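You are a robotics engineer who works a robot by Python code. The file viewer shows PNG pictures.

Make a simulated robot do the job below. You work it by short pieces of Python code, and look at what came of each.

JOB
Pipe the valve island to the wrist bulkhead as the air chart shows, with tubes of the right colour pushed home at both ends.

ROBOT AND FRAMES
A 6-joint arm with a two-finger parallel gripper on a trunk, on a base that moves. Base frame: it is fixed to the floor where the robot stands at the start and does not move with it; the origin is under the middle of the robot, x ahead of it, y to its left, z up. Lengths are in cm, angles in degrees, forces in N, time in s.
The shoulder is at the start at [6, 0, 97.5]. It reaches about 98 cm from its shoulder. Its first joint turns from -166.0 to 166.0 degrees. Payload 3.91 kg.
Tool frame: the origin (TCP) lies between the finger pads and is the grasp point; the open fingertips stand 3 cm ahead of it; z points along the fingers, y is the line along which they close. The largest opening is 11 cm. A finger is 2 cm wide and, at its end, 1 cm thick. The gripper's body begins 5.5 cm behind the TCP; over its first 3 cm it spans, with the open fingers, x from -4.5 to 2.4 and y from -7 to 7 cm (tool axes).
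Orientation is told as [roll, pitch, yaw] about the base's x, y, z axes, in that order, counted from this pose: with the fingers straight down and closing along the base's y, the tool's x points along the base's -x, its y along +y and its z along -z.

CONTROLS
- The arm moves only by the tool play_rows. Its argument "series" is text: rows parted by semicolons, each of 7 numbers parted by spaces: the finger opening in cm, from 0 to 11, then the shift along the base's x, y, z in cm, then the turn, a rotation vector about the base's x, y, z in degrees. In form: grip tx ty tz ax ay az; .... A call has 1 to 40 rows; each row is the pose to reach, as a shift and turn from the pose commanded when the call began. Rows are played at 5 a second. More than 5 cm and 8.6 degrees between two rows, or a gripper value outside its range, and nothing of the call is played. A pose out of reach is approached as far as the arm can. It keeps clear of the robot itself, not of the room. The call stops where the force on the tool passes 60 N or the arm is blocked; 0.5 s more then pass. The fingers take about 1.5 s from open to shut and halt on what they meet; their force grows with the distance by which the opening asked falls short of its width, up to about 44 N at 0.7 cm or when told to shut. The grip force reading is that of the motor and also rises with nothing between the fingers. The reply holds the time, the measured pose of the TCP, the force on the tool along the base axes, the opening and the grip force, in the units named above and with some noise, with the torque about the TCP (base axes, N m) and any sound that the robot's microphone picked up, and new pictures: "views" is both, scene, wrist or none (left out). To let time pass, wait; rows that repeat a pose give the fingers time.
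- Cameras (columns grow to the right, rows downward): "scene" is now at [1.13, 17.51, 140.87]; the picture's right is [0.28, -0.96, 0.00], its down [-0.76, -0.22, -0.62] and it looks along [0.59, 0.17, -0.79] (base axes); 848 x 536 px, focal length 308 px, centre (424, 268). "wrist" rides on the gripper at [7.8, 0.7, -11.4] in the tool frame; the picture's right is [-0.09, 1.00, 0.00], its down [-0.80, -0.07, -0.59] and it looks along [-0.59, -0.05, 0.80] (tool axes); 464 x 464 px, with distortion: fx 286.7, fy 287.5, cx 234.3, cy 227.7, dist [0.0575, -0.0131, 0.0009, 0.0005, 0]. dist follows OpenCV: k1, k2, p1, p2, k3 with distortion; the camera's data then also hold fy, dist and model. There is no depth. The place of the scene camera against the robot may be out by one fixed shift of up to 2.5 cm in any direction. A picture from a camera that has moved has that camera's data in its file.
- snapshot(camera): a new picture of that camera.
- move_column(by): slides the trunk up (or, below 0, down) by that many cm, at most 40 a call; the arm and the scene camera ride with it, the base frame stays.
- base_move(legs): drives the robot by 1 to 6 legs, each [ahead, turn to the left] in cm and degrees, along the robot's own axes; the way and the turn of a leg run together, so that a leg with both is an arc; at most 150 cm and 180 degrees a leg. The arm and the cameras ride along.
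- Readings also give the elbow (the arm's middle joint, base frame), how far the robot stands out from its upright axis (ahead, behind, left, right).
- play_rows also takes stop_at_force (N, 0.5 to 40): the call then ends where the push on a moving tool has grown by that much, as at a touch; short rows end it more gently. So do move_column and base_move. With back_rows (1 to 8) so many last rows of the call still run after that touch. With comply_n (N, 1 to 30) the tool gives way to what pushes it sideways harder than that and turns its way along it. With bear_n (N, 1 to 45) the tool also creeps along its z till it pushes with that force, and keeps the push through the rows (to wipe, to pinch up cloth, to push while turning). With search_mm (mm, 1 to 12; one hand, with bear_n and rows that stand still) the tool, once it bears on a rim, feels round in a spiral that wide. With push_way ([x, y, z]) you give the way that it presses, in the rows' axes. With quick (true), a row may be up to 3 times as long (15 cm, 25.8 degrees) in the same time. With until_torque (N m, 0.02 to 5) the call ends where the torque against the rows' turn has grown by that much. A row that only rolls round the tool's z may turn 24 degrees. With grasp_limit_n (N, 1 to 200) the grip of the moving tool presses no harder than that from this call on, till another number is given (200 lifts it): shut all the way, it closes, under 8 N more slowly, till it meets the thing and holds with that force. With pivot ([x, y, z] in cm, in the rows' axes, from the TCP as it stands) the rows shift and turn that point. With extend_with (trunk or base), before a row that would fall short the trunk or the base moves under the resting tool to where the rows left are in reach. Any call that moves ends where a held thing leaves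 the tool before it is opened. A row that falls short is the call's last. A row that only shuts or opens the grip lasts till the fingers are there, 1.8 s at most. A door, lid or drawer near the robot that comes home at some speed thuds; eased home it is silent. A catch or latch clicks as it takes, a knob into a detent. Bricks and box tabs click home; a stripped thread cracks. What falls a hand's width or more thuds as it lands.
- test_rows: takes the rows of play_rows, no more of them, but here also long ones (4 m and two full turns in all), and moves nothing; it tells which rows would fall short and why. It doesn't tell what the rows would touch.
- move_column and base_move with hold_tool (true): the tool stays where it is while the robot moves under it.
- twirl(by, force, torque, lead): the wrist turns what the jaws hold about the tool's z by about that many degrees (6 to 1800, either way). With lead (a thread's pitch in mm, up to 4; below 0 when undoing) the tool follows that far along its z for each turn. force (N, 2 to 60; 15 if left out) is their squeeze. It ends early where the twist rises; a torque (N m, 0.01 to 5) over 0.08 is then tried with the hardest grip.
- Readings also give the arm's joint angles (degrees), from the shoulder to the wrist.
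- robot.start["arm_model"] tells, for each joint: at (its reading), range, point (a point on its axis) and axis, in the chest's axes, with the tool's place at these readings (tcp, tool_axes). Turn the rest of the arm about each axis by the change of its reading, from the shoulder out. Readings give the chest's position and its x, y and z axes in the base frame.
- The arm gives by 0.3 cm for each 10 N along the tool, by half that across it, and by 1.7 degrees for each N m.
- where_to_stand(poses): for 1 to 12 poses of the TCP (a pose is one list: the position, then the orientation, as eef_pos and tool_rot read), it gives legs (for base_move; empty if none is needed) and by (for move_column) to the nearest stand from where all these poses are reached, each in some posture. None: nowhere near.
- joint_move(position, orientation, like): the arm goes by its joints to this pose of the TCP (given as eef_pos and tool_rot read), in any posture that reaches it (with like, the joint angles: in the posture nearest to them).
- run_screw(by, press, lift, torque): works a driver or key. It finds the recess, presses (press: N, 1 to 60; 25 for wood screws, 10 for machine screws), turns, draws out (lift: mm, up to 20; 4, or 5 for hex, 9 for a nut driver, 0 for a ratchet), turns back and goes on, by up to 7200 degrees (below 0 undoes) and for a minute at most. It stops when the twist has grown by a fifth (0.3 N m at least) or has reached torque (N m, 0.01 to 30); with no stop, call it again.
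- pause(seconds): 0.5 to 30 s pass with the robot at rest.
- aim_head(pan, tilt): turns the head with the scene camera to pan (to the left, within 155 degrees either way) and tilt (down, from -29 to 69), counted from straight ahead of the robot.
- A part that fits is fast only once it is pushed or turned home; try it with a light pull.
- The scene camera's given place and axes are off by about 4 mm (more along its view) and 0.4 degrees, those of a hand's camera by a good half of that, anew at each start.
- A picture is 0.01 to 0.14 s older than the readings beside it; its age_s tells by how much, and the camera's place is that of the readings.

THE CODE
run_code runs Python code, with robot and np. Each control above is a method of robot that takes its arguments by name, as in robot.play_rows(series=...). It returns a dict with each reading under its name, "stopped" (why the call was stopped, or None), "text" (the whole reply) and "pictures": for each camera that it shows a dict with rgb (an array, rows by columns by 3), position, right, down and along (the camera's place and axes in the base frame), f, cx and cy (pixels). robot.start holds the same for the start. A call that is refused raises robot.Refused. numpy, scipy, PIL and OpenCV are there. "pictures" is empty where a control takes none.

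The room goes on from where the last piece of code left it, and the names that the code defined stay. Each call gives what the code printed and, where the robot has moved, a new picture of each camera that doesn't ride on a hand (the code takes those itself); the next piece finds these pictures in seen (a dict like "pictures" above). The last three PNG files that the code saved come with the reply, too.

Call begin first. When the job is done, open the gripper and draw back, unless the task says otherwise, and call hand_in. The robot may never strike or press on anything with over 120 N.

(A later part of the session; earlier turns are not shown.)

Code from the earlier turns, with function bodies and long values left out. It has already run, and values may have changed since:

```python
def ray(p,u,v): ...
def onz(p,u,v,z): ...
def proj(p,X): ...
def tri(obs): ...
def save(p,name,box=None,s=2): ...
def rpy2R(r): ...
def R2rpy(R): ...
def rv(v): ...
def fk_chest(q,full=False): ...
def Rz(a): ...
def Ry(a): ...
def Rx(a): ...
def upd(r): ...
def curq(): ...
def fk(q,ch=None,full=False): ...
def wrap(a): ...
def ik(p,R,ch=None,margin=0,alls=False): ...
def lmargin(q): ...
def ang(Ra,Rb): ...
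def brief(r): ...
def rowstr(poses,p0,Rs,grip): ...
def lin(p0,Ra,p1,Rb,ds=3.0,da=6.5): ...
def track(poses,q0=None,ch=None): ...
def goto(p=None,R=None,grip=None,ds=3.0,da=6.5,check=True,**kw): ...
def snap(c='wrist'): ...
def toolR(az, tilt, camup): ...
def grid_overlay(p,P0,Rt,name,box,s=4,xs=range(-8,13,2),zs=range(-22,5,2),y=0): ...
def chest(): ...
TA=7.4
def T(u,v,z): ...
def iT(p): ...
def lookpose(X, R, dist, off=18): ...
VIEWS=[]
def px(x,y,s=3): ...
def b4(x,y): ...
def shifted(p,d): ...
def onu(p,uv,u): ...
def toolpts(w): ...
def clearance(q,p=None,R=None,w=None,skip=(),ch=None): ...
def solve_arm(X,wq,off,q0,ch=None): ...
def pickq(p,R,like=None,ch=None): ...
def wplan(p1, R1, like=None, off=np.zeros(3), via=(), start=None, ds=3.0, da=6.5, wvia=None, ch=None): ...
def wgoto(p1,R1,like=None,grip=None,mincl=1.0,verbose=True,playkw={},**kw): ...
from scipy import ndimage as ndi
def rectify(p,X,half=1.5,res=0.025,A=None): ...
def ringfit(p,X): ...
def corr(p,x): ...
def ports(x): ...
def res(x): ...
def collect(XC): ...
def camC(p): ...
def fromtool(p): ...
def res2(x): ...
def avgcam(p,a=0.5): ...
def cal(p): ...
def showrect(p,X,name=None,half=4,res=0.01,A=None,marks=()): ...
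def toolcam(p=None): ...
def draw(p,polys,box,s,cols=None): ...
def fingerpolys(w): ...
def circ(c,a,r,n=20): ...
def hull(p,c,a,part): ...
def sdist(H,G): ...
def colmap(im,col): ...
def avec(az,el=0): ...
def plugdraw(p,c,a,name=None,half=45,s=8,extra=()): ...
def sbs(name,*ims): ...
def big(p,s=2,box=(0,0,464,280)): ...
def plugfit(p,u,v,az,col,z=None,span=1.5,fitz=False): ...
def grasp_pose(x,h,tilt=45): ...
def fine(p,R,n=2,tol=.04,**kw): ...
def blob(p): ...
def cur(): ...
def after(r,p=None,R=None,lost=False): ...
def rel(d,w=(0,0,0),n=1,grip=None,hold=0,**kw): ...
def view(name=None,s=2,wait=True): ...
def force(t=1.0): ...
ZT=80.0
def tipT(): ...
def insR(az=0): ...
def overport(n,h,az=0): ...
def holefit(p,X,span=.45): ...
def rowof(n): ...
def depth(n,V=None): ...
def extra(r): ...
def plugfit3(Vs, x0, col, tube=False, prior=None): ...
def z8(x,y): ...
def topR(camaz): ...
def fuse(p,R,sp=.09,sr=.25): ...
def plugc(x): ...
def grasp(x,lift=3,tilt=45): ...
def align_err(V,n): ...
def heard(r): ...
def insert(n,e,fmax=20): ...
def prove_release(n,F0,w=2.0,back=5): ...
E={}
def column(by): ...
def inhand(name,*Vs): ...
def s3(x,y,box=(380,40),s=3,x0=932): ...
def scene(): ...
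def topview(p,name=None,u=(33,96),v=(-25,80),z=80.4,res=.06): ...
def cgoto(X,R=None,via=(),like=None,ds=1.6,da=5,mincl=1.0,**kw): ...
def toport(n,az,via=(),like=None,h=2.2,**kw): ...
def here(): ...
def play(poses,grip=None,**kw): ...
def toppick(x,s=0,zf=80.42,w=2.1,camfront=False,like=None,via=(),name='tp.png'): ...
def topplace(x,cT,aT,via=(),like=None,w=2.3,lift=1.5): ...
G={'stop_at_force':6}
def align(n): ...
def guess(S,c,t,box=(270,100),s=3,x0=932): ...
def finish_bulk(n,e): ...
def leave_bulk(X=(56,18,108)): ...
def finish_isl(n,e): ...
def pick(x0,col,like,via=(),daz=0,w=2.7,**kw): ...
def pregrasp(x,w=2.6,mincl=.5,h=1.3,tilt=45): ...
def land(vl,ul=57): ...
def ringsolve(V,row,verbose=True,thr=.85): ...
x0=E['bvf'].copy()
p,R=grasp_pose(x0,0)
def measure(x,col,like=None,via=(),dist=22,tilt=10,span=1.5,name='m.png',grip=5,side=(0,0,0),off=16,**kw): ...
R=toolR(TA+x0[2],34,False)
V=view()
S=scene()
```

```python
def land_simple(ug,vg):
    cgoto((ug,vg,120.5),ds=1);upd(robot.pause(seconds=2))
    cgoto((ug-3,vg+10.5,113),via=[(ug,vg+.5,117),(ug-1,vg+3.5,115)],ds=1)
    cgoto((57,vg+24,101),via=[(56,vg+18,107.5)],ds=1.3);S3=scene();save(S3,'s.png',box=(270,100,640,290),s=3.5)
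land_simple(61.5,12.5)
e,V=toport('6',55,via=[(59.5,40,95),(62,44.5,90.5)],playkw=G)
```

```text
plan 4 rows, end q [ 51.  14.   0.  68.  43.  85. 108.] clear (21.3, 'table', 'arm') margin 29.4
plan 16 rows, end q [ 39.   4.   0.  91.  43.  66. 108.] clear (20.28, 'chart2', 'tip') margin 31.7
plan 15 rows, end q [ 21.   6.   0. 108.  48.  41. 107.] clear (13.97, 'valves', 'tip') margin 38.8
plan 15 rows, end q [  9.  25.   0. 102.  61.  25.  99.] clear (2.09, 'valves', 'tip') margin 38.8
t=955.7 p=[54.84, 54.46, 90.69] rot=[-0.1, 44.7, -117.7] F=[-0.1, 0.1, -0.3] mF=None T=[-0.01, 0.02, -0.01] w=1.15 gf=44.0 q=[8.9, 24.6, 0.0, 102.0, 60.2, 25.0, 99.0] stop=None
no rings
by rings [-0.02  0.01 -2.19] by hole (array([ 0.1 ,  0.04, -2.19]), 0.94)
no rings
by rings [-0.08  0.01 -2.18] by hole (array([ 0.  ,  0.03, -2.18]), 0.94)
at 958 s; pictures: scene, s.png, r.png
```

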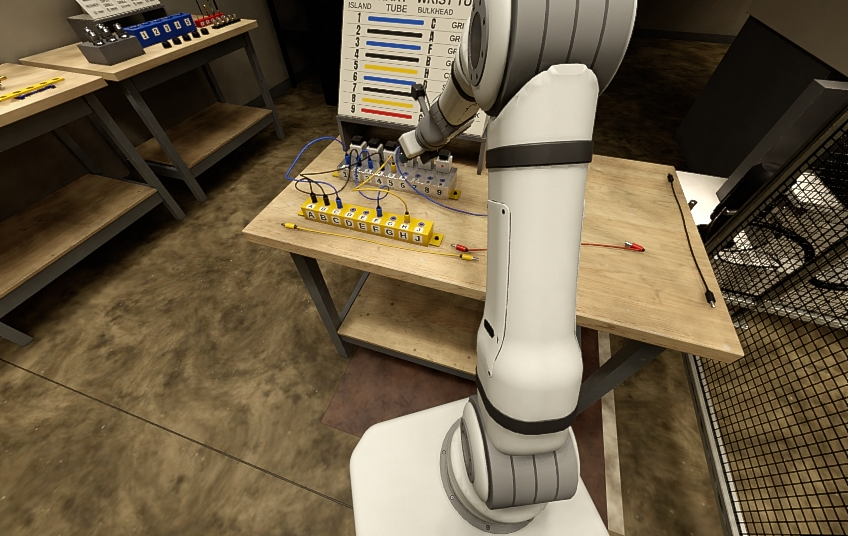

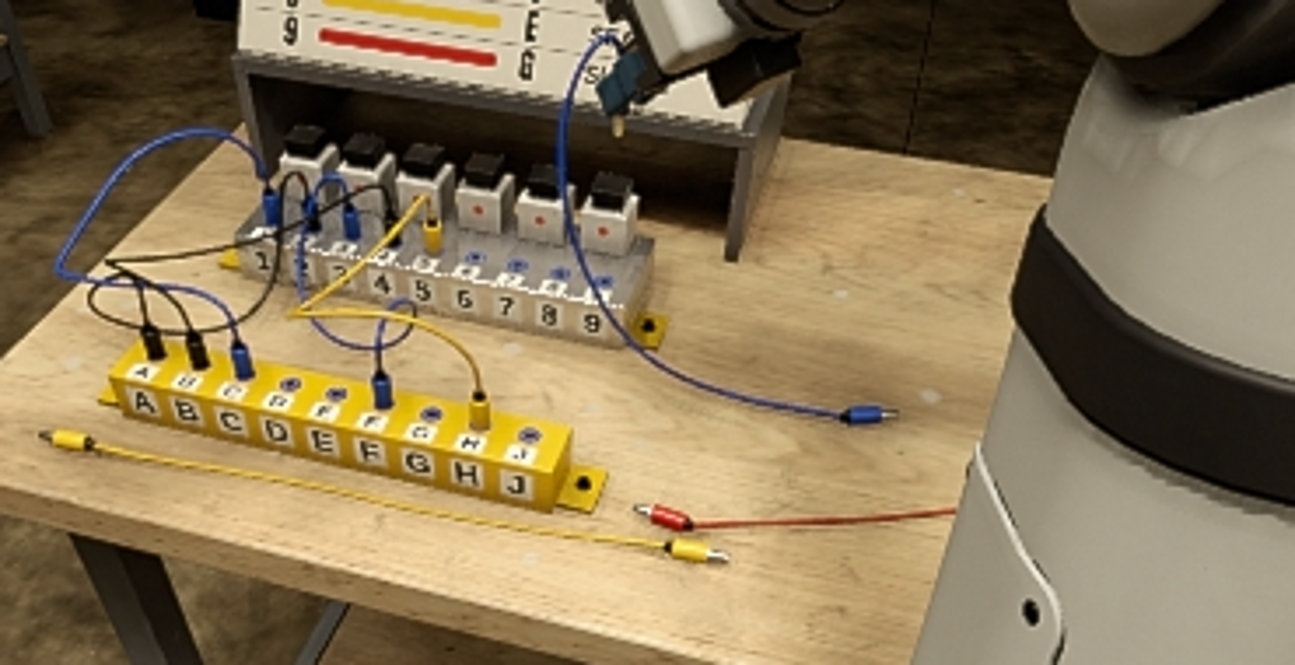

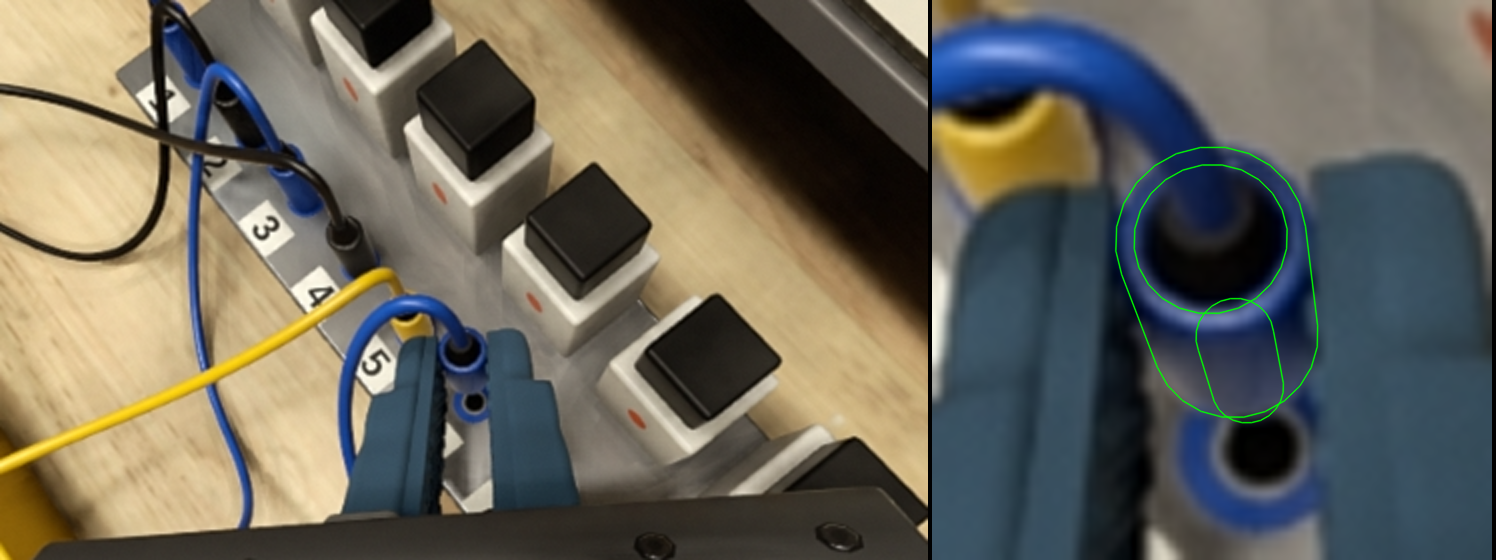

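```python
S=finish_isl('6',e)
```

```text
0.10:[0.2, -0.2, -0.2] | -0.05:[-0.1, -0.2, -0.2] | -0.20:[0.4, -1.0, 0.4] | -0.35:[1.6, -1.7, 2.6] | -0.50:[1.4, -2.7, 2.5] | -0.65:[0.9, -2.6, 3.7] | -0.80:[1.3, -0.3, 3.6] | -1.02:[0.4, -0.3, 4.4] | -1.24:[0.5, -0.1, 7.7] | -1.46:[-1.4, -0.6, 10.5] | -1.68:[-2.1, -0.5, 12.9] | -1.90:[-0.4, -0.3, 10.4] heard: snap | -2.12:[-0.3, -0.1, 13.0] | -2.34:[-0.1, 0.8, 17.0] | -2.56:[-0.6, 0.4, 21.7]
True
pull [-0.88 -1.23 -4.68] depth None []
rest [ 1.46 -0.24  0.11]
back [0.3, -0.6, 0.2] None []
plan 11 rows, end q [ 33.   6.   0. 114.  55.  45.  90.] clear (3.54, 'valves', 'tip') margin 33.2
at 989 s; pictures: scene, r.png
```

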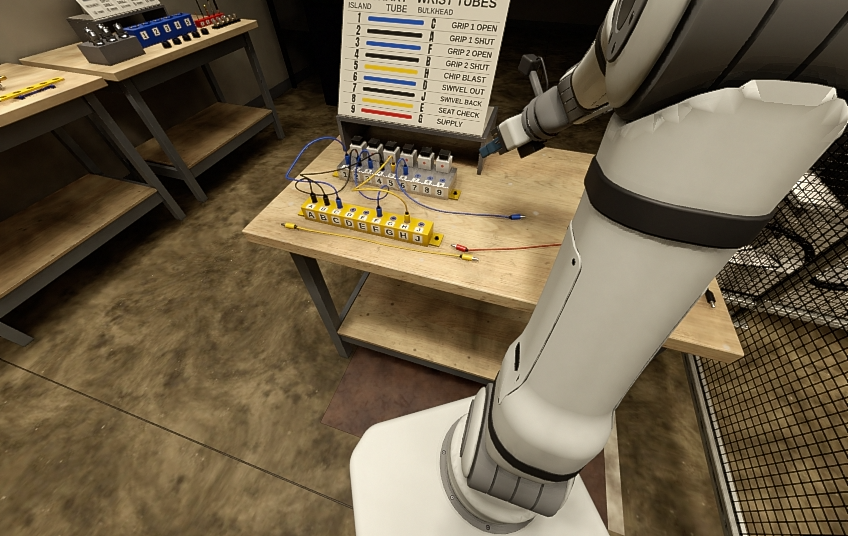

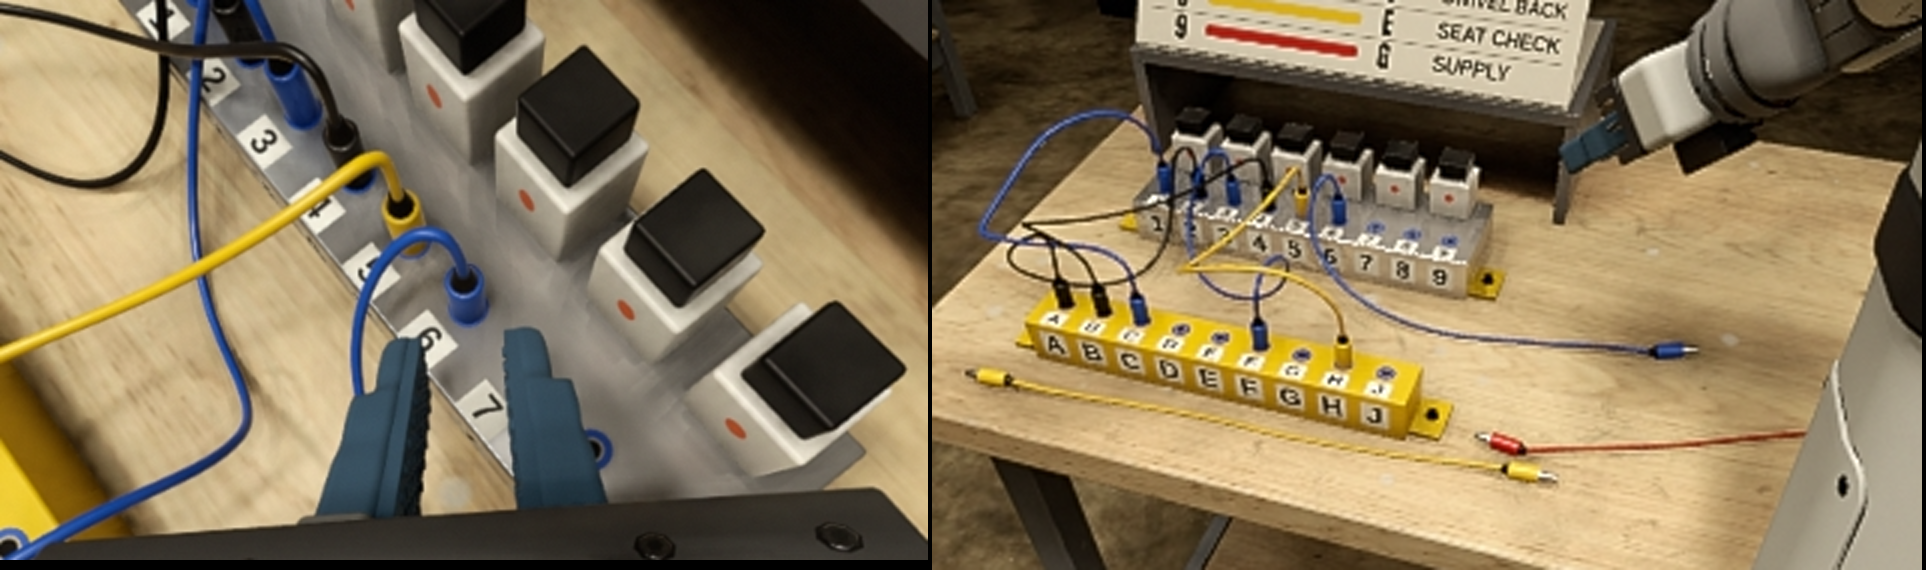

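```python
for i in range(len(VIEWS)-1,len(VIEWS)-40,-1):
    if VIEWS[i]['tcp'][2]>100: print(i,iT(VIEWS[i]['tcp']))
iA=[i for i in range(len(VIEWS)) if np.linalg.norm(iT(VIEWS[i]['tcp'])[:2]-[33,48])<2 and VIEWS[i]['tcp'][2]>103][-1]
iB=[i for i in range(len(VIEWS)) if VIEWS[i]['tcp'][2]>120][-1];print(iA,iB)
def curve3d(pts,Va,others,col,zr=(84,98)):
    Ms=[ndi.gaussian_filter(colmap(v['rgb'],col),.7) for v in others]
    for uv in pts:
        zs=np.arange(*zr,.1);X=np.array([onz(Va,*uv,z) for z in zs]);sc=np.ones(len(zs))
        for v,M in zip(others,Ms):
            q=proj(v,X);sc*=ndi.map_coordinates(M,[q[:,1],q[:,0]],order=1)+.02
        pk=[i for i in range(1,len(zs)-1) if sc[i]>=sc[i-1] and sc[i]>sc[i+1] and sc[i]>.4*sc.max()]
        print(uv,[(iT(X[i]).round(1).tolist(),round(sc[i],2)) for i in pk][:4])
pts=[((x_-932)/2,y_/2) for x_,y_ in[(1515,255),(1490,252),(1450,262),(1400,277),(1350,285),(1310,283),(1280,262),(1275,215),(1290,140)]]
curve3d(pts,VIEWS[iA],[S,VIEWS[iB]],'yellow')
```

```text
217 [ 57.69   8.83 122.54]
211 [ 32.82  48.16 105.01]
199 [ 41.89  45.07 100.01]
211 217
(291.5, 127.5) [([44.5, 42.2, 89.4], np.float64(0.16)), ([44.3, 42.3, 89.9], np.float64(0.19)), ([44.2, 42.4, 90.1], np.float64(0.19))]
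(279.0, 126.0) [([46.9, 43.0, 85.4], np.float64(0.09)), ([43.8, 43.8, 91.5], np.float64(0.18)), ([43.3, 43.9, 92.5], np.float64(0.1))]
(259.0, 131.0) [([42.8, 45.8, 92.8], np.float64(0.22))]
(234.0, 138.5) [([42.2, 48.2, 92.9], np.float64(0.33))]
(209.0, 142.5) [([42.3, 50.7, 92.5], np.float64(0.31))]
(189.0, 141.5) [([43.0, 52.8, 91.5], np.float64(0.52))]
(174.0, 131.0) [([45.6, 55.0, 88.9], np.float64(0.27))]
(171.5, 107.5) [([49.3, 55.5, 87.5], np.float64(0.15))]
(179.0, 70.0) [([54.2, 54.6, 87.1], np.float64(0.11))]
at 989 s; pictures: none, as the robot has not moved
```

```python
G4={'stop_at_force':4}
def tipgoto(X,R,via=(),**kw):
    o=np.array([0,0,3.]);return wgoto(T(*X)-R@o,R,off=o,via=[T(*v) for v in via],**kw)
Rv=topR(180)
tipgoto((39,53,99),Rv,via=[(50,30,104),(40,42,104)],like=[0,0,0,0,0,60,30],grip=0.3)
tipgoto((39,53,88.3),Rv,ds=1.5,playkw=G4);Va=view()
tipgoto((52.5,53,87.3),Rv,ds=1,playkw=G4);Vb=view()
tipgoto((41,53,88.3),Rv,ds=1.5,playkw=G4)
tipgoto((41,52,100),Rv,ds=2,playkw=G4);Vc=view();S2=scene()
sbs('r.png',big(Va),big(Vb));sbs('r2.png',big(Vc),big(S2,3,(270,100,560,290)))
```

```text
plan 22 rows, end q [-16.  16.   0.  87.   0.  77.  49.] clear (15.02, 'bulk', 'tip') margin 33.3
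plan 8 rows, end q [-16.  20.   0.  98.  -0.  62.  49.] clear (4.37, 'bulk', 'tip') margin 39.8
plan 15 rows, end q [-7. 34.  0. 78. -0. 69. 39.] clear (3.62, 'bulk', 'tip') margin 46.4
plan 8 rows, end q [-15.  21.   0.  96.  -0.  63.  47.] clear (3.71, 'bulk', 'tip') margin 47.1
plan 6 rows, end q [-14.  16.   0.  84.   0.  79.  47.] clear (6.28, 'bulk', 'tip') margin 35.9
at 1016 s; pictures: scene, r.png, r2.png
```

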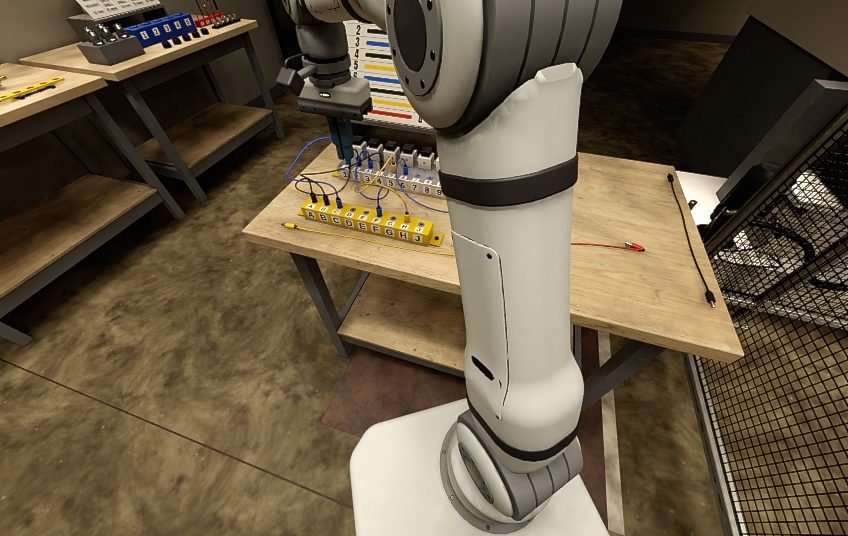

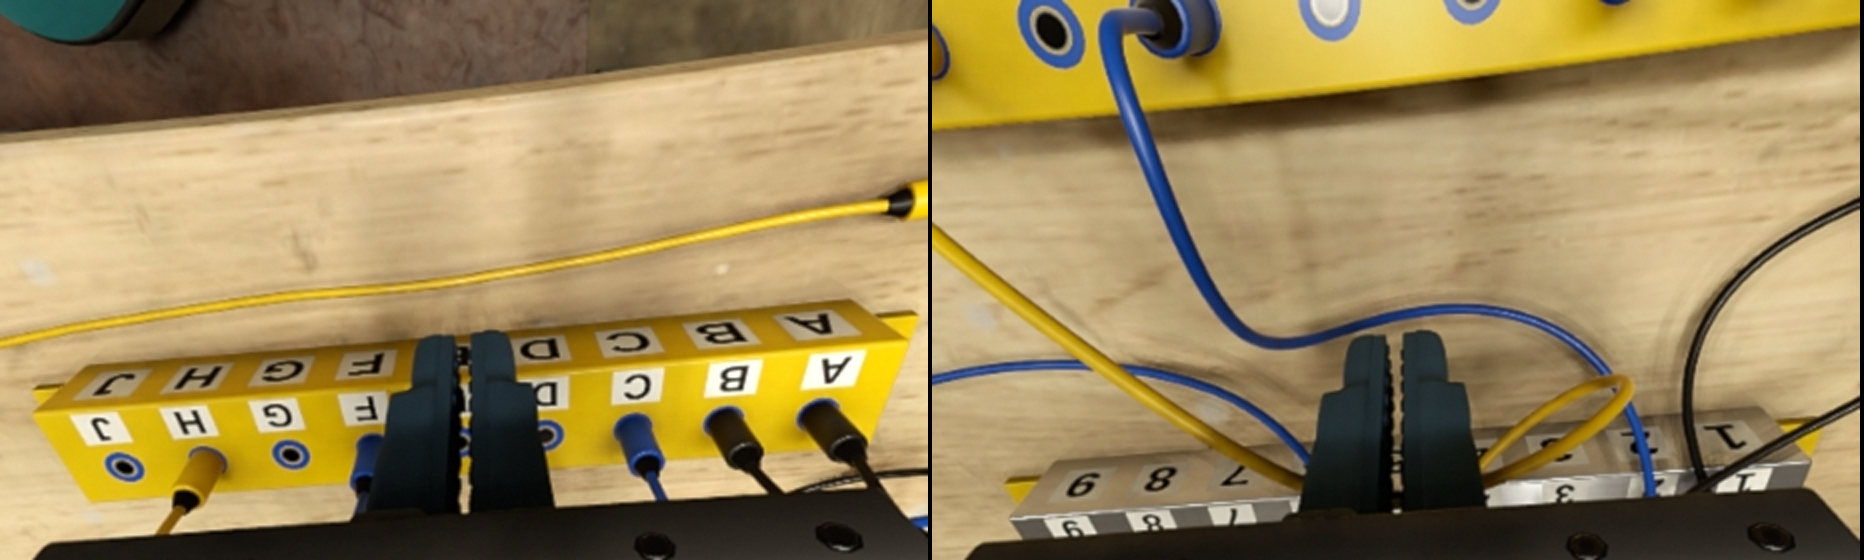

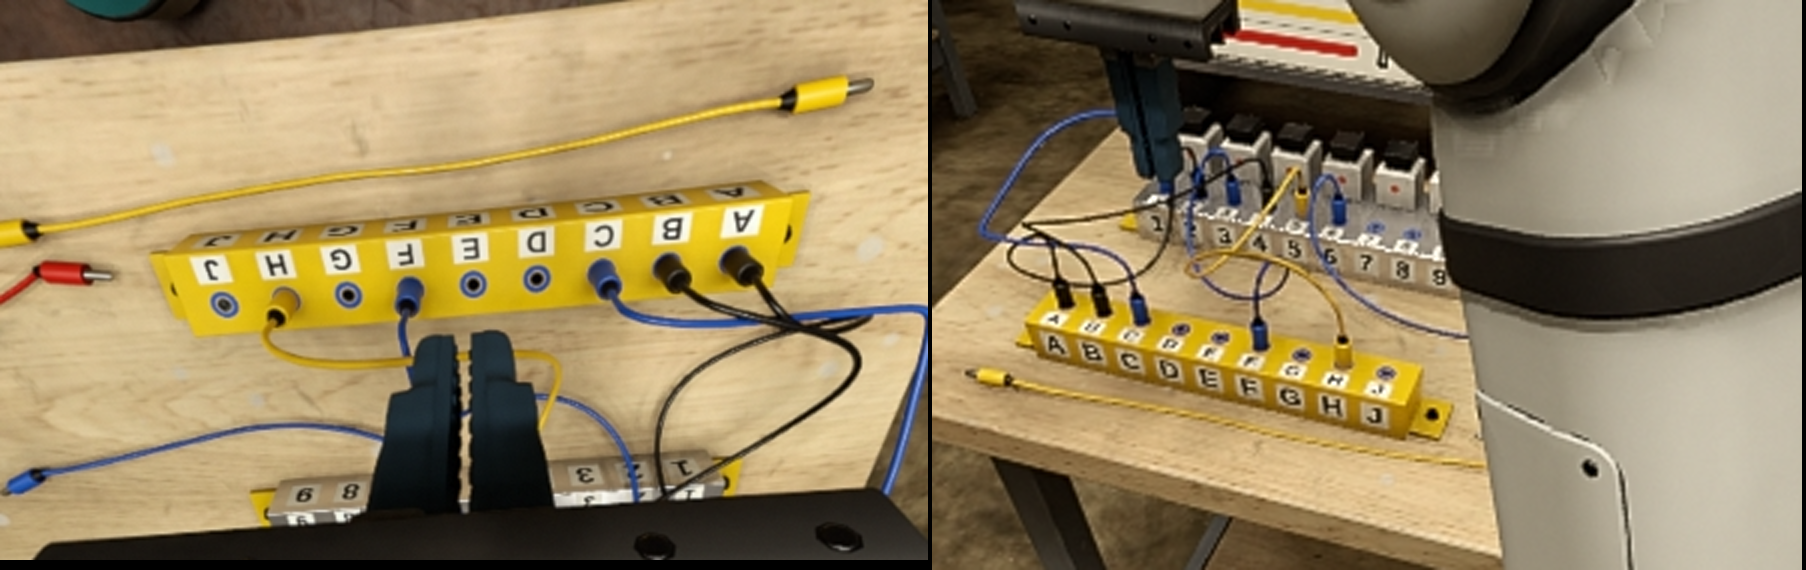

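```python
pts=[(x_/2,y_/2) for x_,y_ in[(270,340),(300,361),(345,365),(400,362),(465,355),(530,355),(557,372)]]
curve3d(pts,Vc,[S2],'yellow',zr=(86.5,98))
```

```text
(135.0, 170.0) [([44.8, 42.1, 88.7], np.float64(0.32)), ([44.6, 42.3, 89.1], np.float64(0.29)), ([44.1, 42.8, 90.2], np.float64(0.18)), ([43.1, 43.8, 92.6], np.float64(0.35))]
(150.0, 180.5) [([46.4, 43.0, 87.9], np.float64(0.27)), ([46.2, 43.1, 88.3], np.float64(0.26)), ([46.0, 43.3, 88.8], np.float64(0.28)), ([45.8, 43.4, 89.1], np.float64(0.29))]
(172.5, 182.5) [([45.3, 46.1, 91.0], np.float64(0.42)), ([44.9, 46.3, 91.8], np.float64(0.49)), ([44.7, 46.5, 92.2], np.float64(0.42)), ([43.8, 46.9, 93.9], np.float64(0.22))]
(200.0, 181.0) [([44.8, 48.8, 92.1], np.float64(0.6)), ([44.3, 49.0, 93.1], np.float64(0.49))]
(232.5, 177.5) [([45.5, 51.6, 90.5], np.float64(0.3)), ([45.0, 51.6, 91.6], np.float64(0.39))]
(265.0, 177.5) [([44.2, 54.3, 93.6], np.float64(0.15))]
(278.5, 186.0) [([48.6, 56.2, 87.2], np.float64(0.12)), ([45.8, 55.6, 92.3], np.float64(0.08))]
at 1016 s; pictures: none, as the robot has not moved
```

```python
tipgoto((40.5,45.6,89.3),Rv,via=[(40,45.6,98)],ds=1.5,playkw=G4)
tipgoto((52.5,46.5,88.3),Rv,via=[(46,45.6,88.8)],ds=1,playkw=G4);upd(robot.pause(seconds=2));Vb=view()
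tipgoto((41,45.6,89.3),Rv,via=[(46,45.6,88.8)],ds=1.5,playkw=G4)
tipgoto((44,54,102),Rv,via=[(41,46,98)],ds=2,playkw=G4);Vc=view();S2=scene()
sbs('r.png',big(Vb));sbs('r2.png',big(Vc),big(S2,3,(270,100,560,290)))
```

```text
plan 11 rows, end q [ -9.  14.   0. 106.  -0.  61.  42.] clear (5.3, 'bulk', 'tip') margin 37.7
plan 13 rows, end q [-2. 28.  0. 86.  0. 66. 34.] clear (4.63, 'bulk', 'tip') margin 42.8
plan 8 rows, end q [ -9.  14.   0. 105.  -0.  61.  41.] clear (4.63, 'bulk', 'tip') margin 42.0
plan 10 rows, end q [-13.  22.   0.  74.  -0.  85.  46.] clear (7.22, 'bulk', 'tip') margin 30.5
at 1044 s; pictures: scene, r.png, r2.png
```

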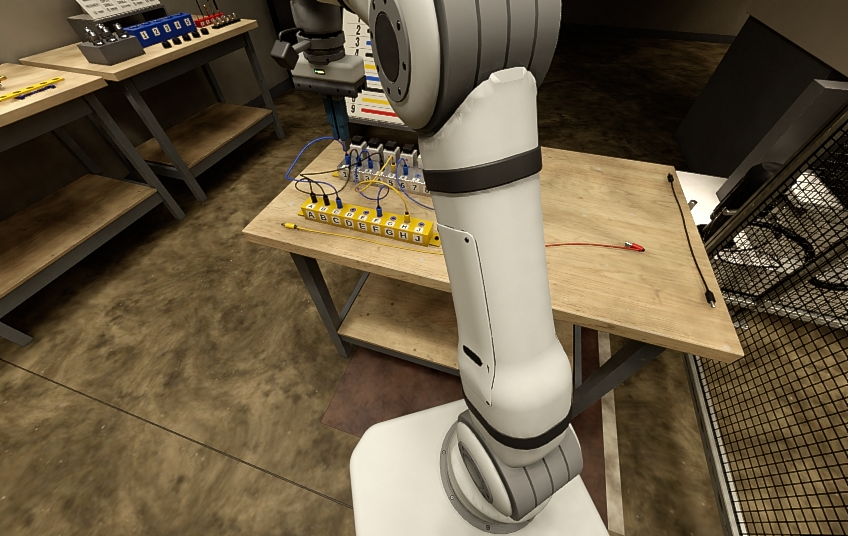

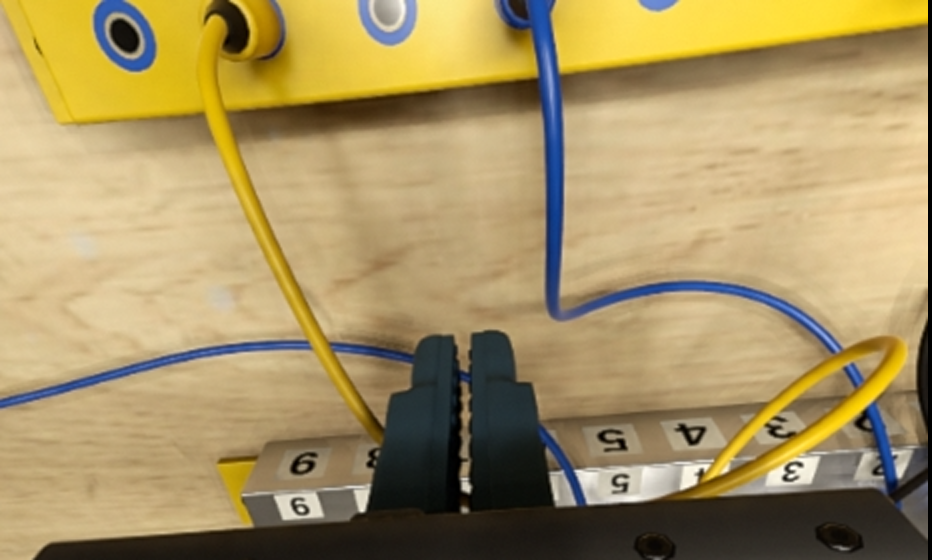

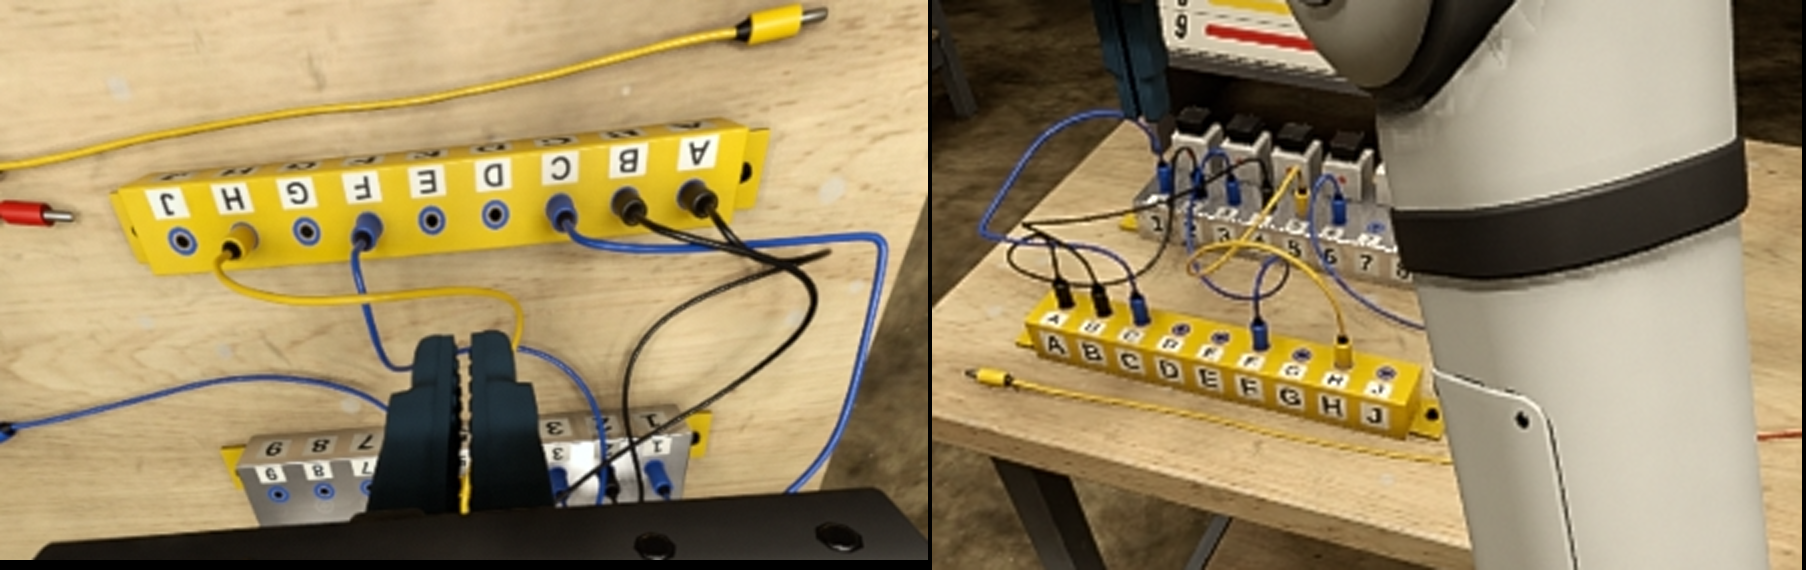

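```python
x0=guess(S,(1670,350),(1699,350));print(x0)
tipgoto((55,24,102),topR(110),via=[(48,40,103)],like=[0,0,0,0,0,60,100])
pick([x0[0],x0[1],-78],'blue',[0,0,0,0,0,50,110])
```

```text
[ 57.99  17.96 -72.43]
plan 12 rows, end q [21. 14.  0. 84.  0. 81. 81.] clear (16.88, 'chart2', 'body') margin 30.7
plan 6 rows, end q [ 23.  22.   0.  98. -12.  60.  93.] clear (6.61, 'table', 'tip') margin 37.7
fit [ 57.95  18.29 -73.19] 0.91
(3.41, 'table', 'cam')
plan 7 rows, end q [ 10.  30.   0. 106. -52.  63. 129.] clear (1.3, 'table', 'tip') margin 41.2
touch at -0.14 F 3.2
width 1.15 gf 44.0 F [-0.82, -1.04, 3.46]
in hand [0.05 0.1  2.92] [-0.71  0.    0.71] s 0.61
width 1.15 ['stops so far: 1, the hardest at 64 N']
at 1060 s; pictures: scene, m.png, p.png, i.png
```

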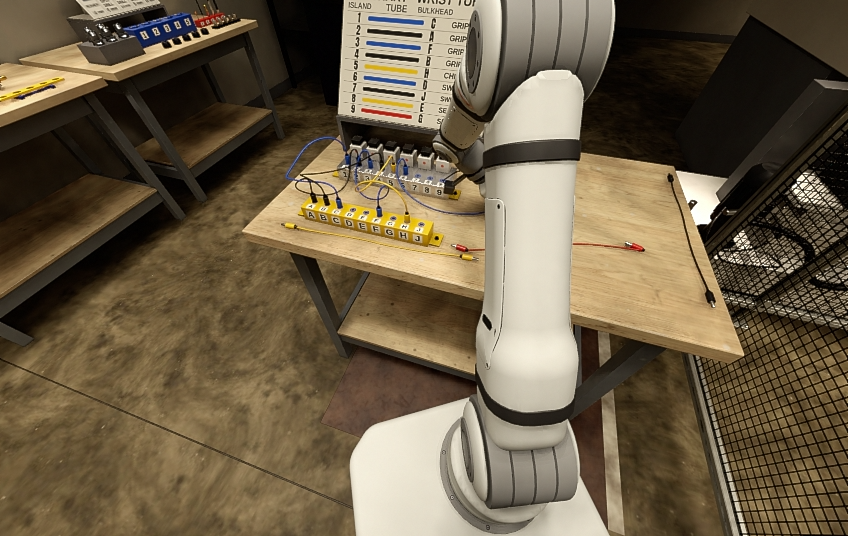

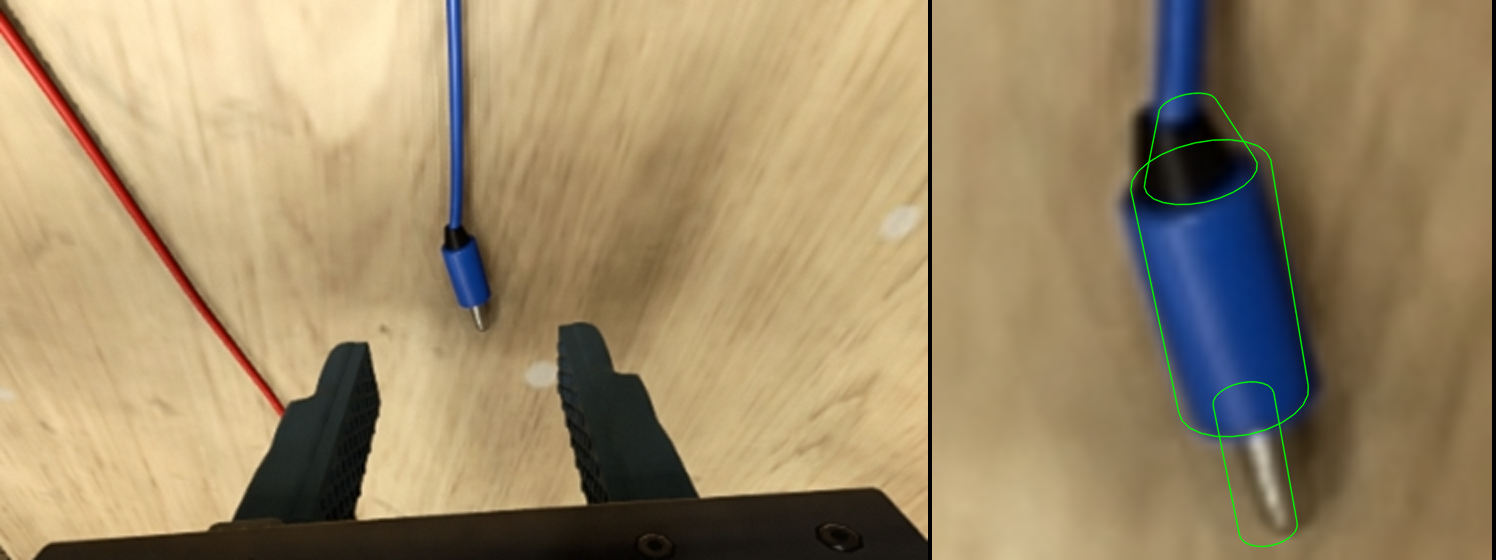

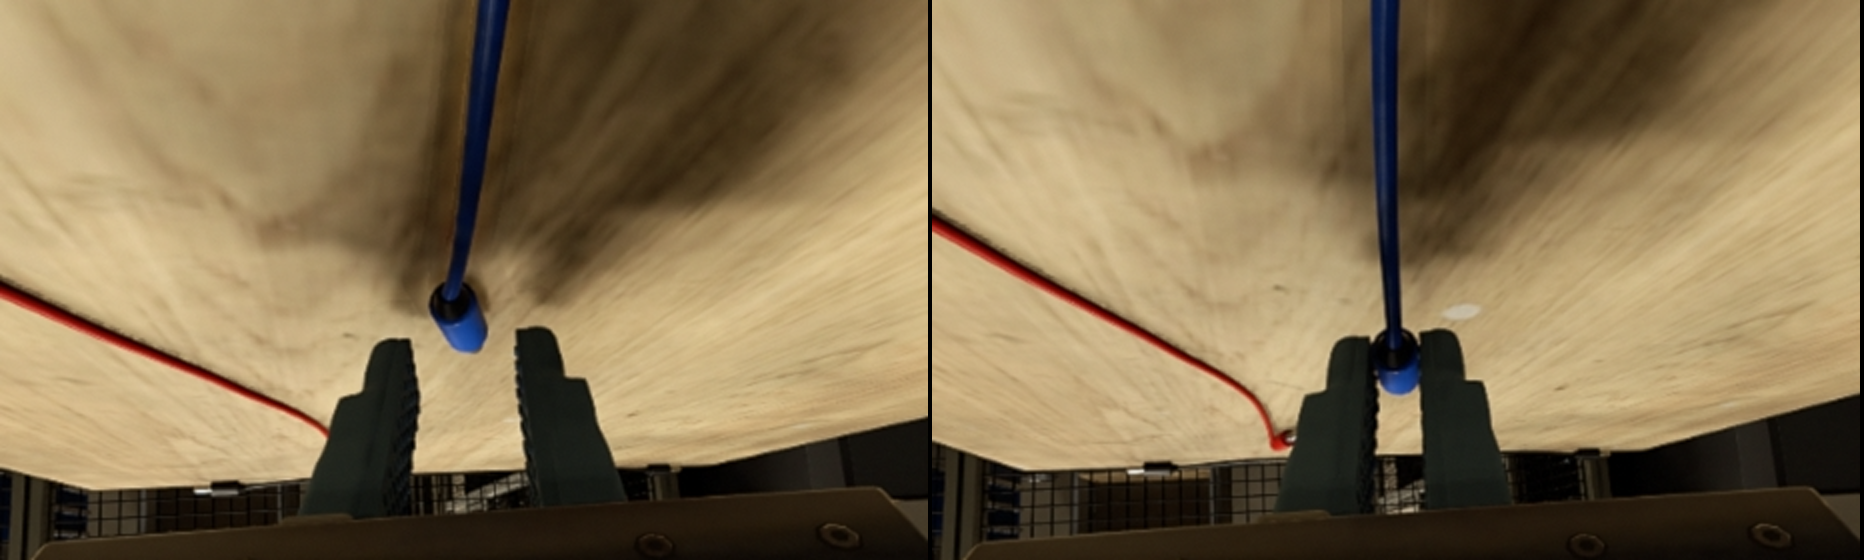

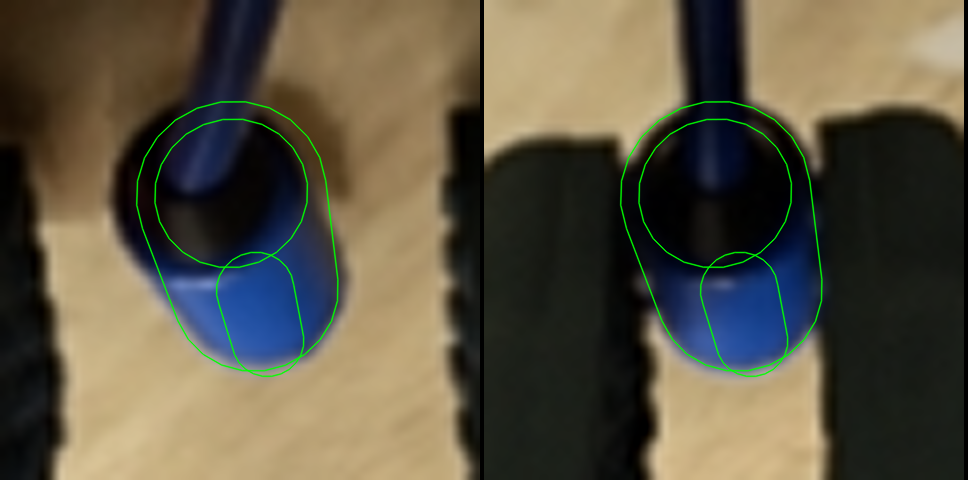

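```python
R=insR(0)
cgoto((46,44,106),R,via=[(58,19,92),(54,27,101)],like=[0,0,0,0,110,-45,110],ds=2,playkw=G);V1_=view()
cgoto((42.5,55.5,101),via=[(44,52,105)],ds=2,playkw=G);V2_=view()
e,V=toport('D',0,via=[(42,55.5,91)],playkw=G);sbs('w.png',big(V1_),big(V2_))
```

```text
plan 35 rows, end q [-19.  -3.   0. 110. 135. -51.  74.] clear (3.69, 'table', 'tip') margin 13.7
plan 8 rows, end q [-31.  10.   0. 103. 130. -56.  89.] clear (16.2, 'bulk', 'tip') margin 29.9
plan 11 rows, end q [-29.  19.   0. 111. 117. -44. 106.] clear (3.95, 'bulk', 'tip') margin 35.1
t=1090.0 p=[34.97, 60.52, 90.68] rot=[0.2, 44.7, -172.2] F=[0.6, 0.5, -0.2] mF=None T=[-0.02, -0.02, 0.0] w=1.15 gf=44.5 q=[-28.7, 18.6, 0.0, 111.2, 117.9, -44.4, 105.6] stop=None
no rings
by rings [ 0.01  0.01 -2.2 ] by hole (array([ 0.01, -0.02, -2.2 ]), 0.94)
at 1090 s; pictures: scene, r.png, w.png
```

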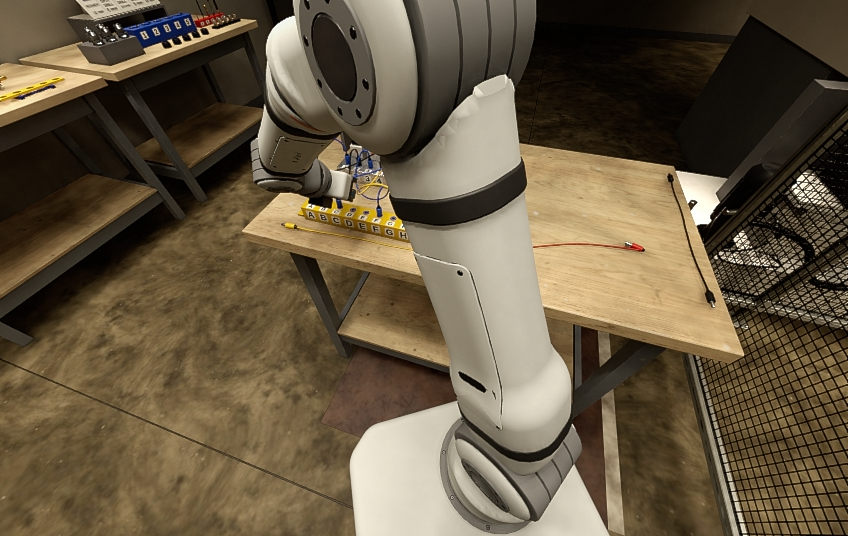

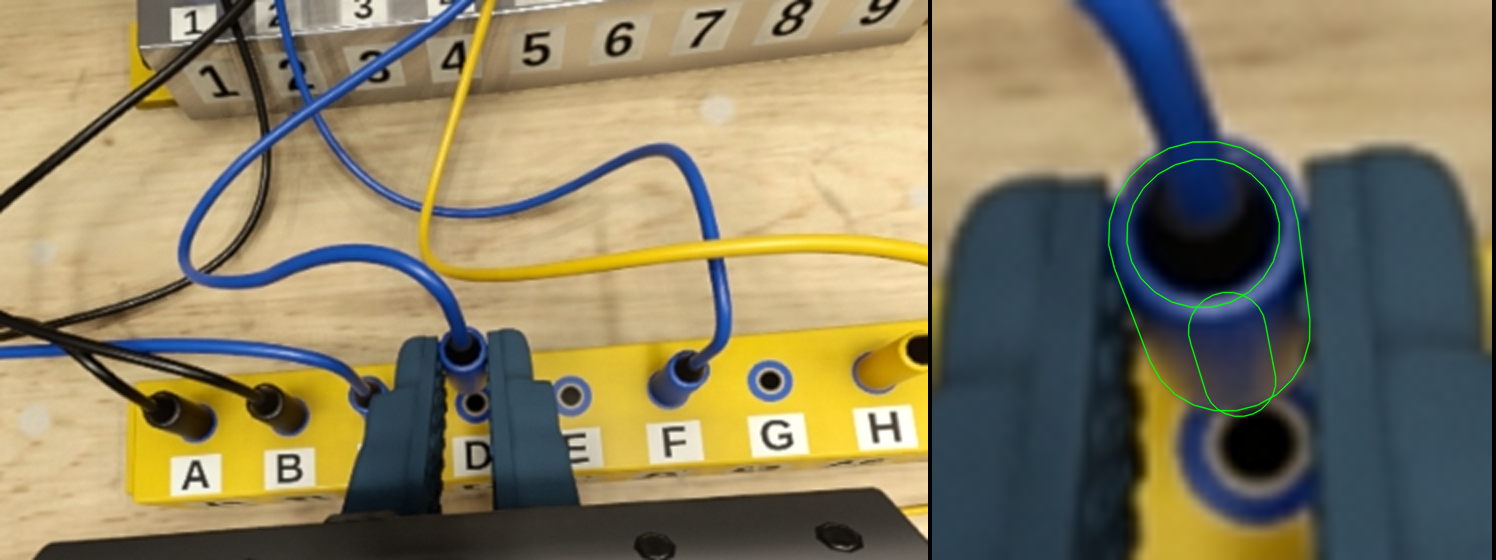

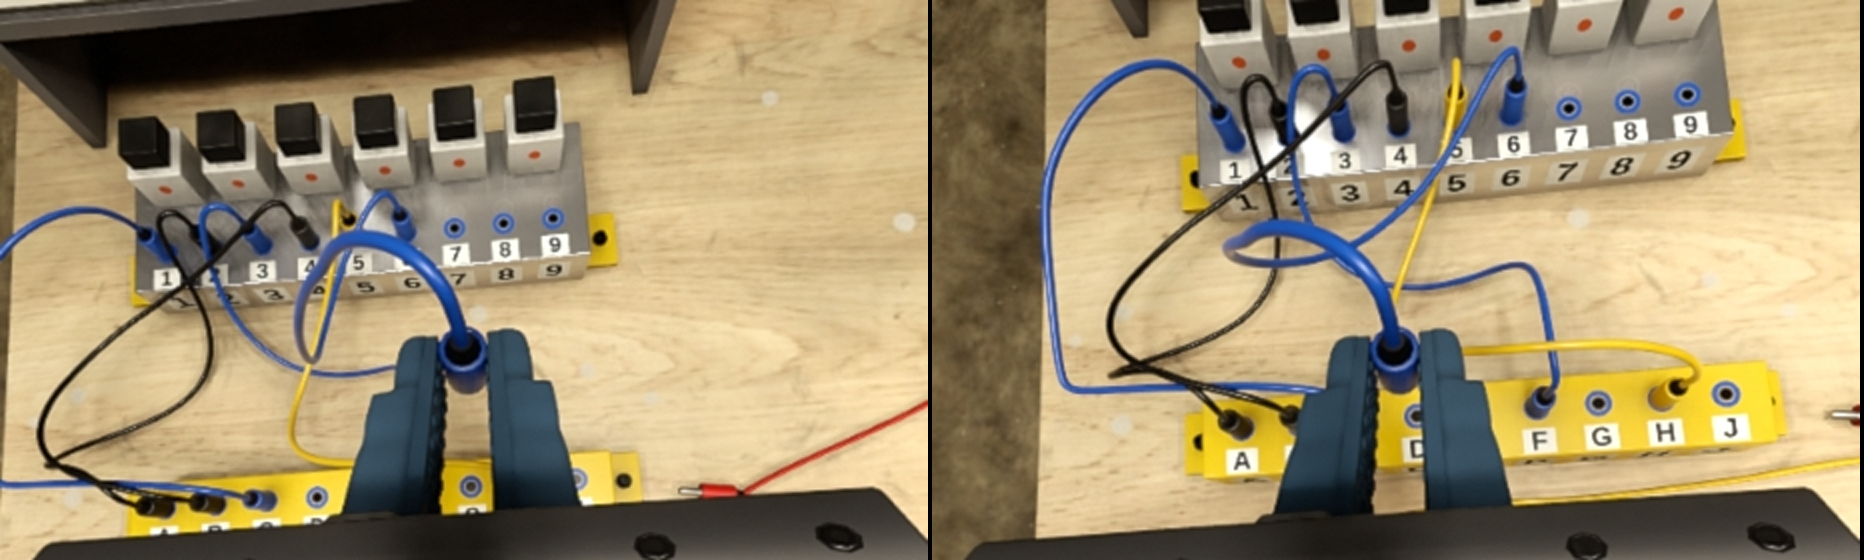

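```python
finish_bulk('D',e)
```

```text
0.10:[0.2, -0.1, 0.1] | -0.05:[-0.3, 0.1, -0.2] | -0.20:[-1.1, -0.2, 0.8] | -0.35:[-1.0, -0.5, 1.2] | -0.50:[0.2, -0.4, 2.2] | -0.65:[-1.9, -0.5, 3.8] | -0.80:[-2.3, -1.3, 3.6] | -1.02:[-2.8, 0.4, 5.2] | -1.24:[-0.5, 0.8, 8.4] d=0.97 | -1.46:[-2.1, 0.5, 11.4] d=1.04 | -1.68:[0.6, -0.9, 10.9] d=1.30 | -1.90:[0.5, -1.3, 10.3] d=1.47 heard: snap | -2.12:[1.1, -1.9, 13.8] d=1.49 | -2.34:[1.2, -1.7, 17.6] | -2.56:[1.1, -0.0, 22.3]
True
pull [-1.87 -0.5  -5.09] depth [-0.   -0.03  1.45] []
rest [-1.53  0.78  0.77]
back [0.1, 0.4, 0.1] None []
plan 9 rows, end q [-39.   3.   0. 107. 131. -63.  93.] clear (5.48, 'bulk', 'tip') margin 32.3
at 1120 s; pictures: scene, r.png
```

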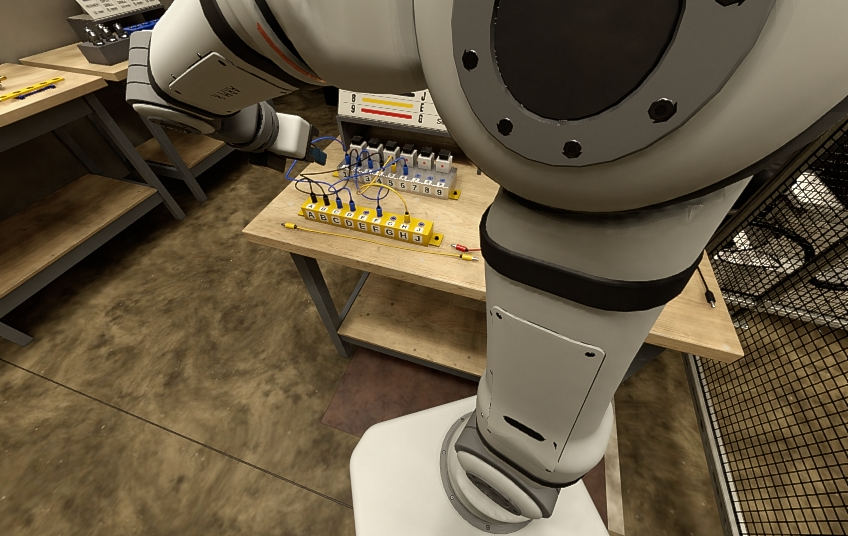

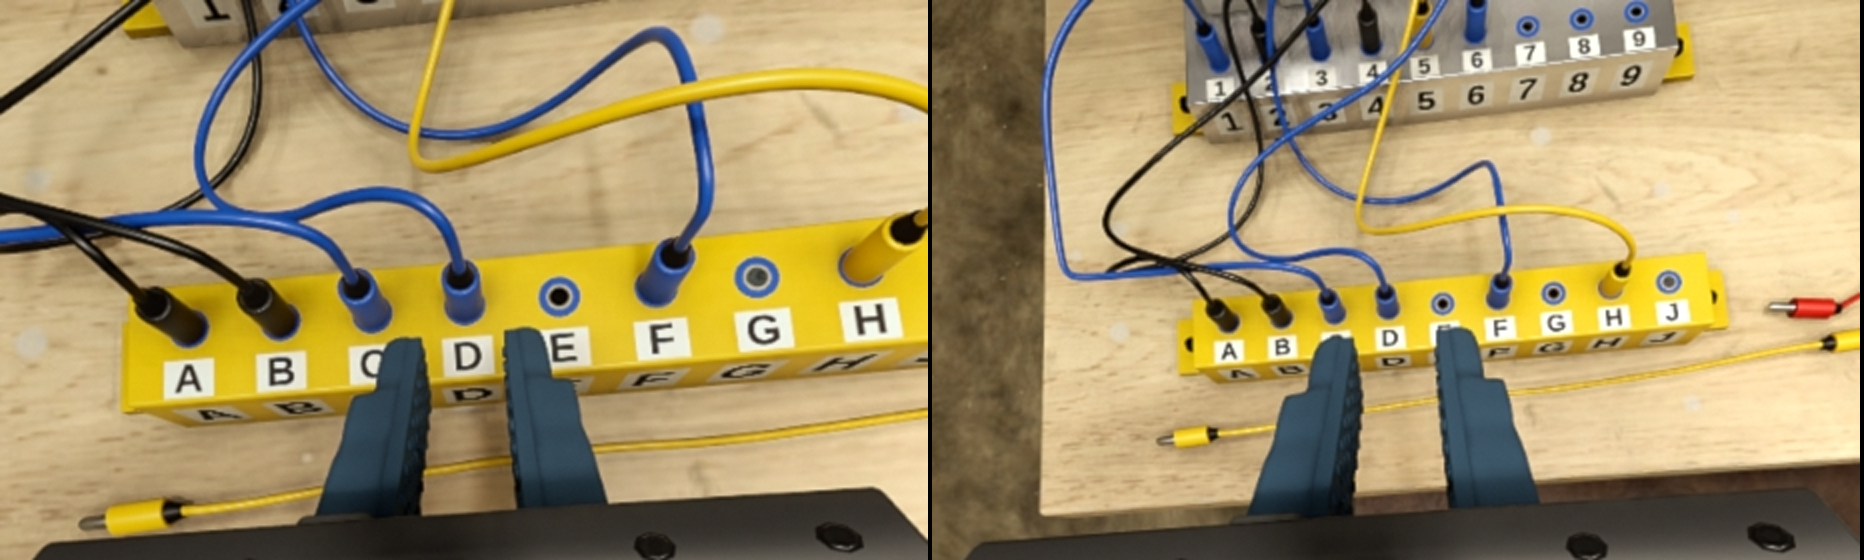

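```python
import inspect
leave_bulk((60,14,106))
S=scene();save(S,'s.png',box=(250,60,850,420),s=2.5)
print(E['k3n'],E['k3f'],here(),curq())
```

```text
plan 38 rows, end q [33. 18.  0. 78.  0. 79. -0.] clear (18.21, 'chart1', 'tip') margin 15.7
[  45.28  -21.46 -177.94] [ 87.88 -21.69  -1.49] [ 60.19  14.09 103.14] [32.8 17.4  0.  78.5  0.1 79.  -0.1]
at 1128 s; pictures: scene, s.png
```

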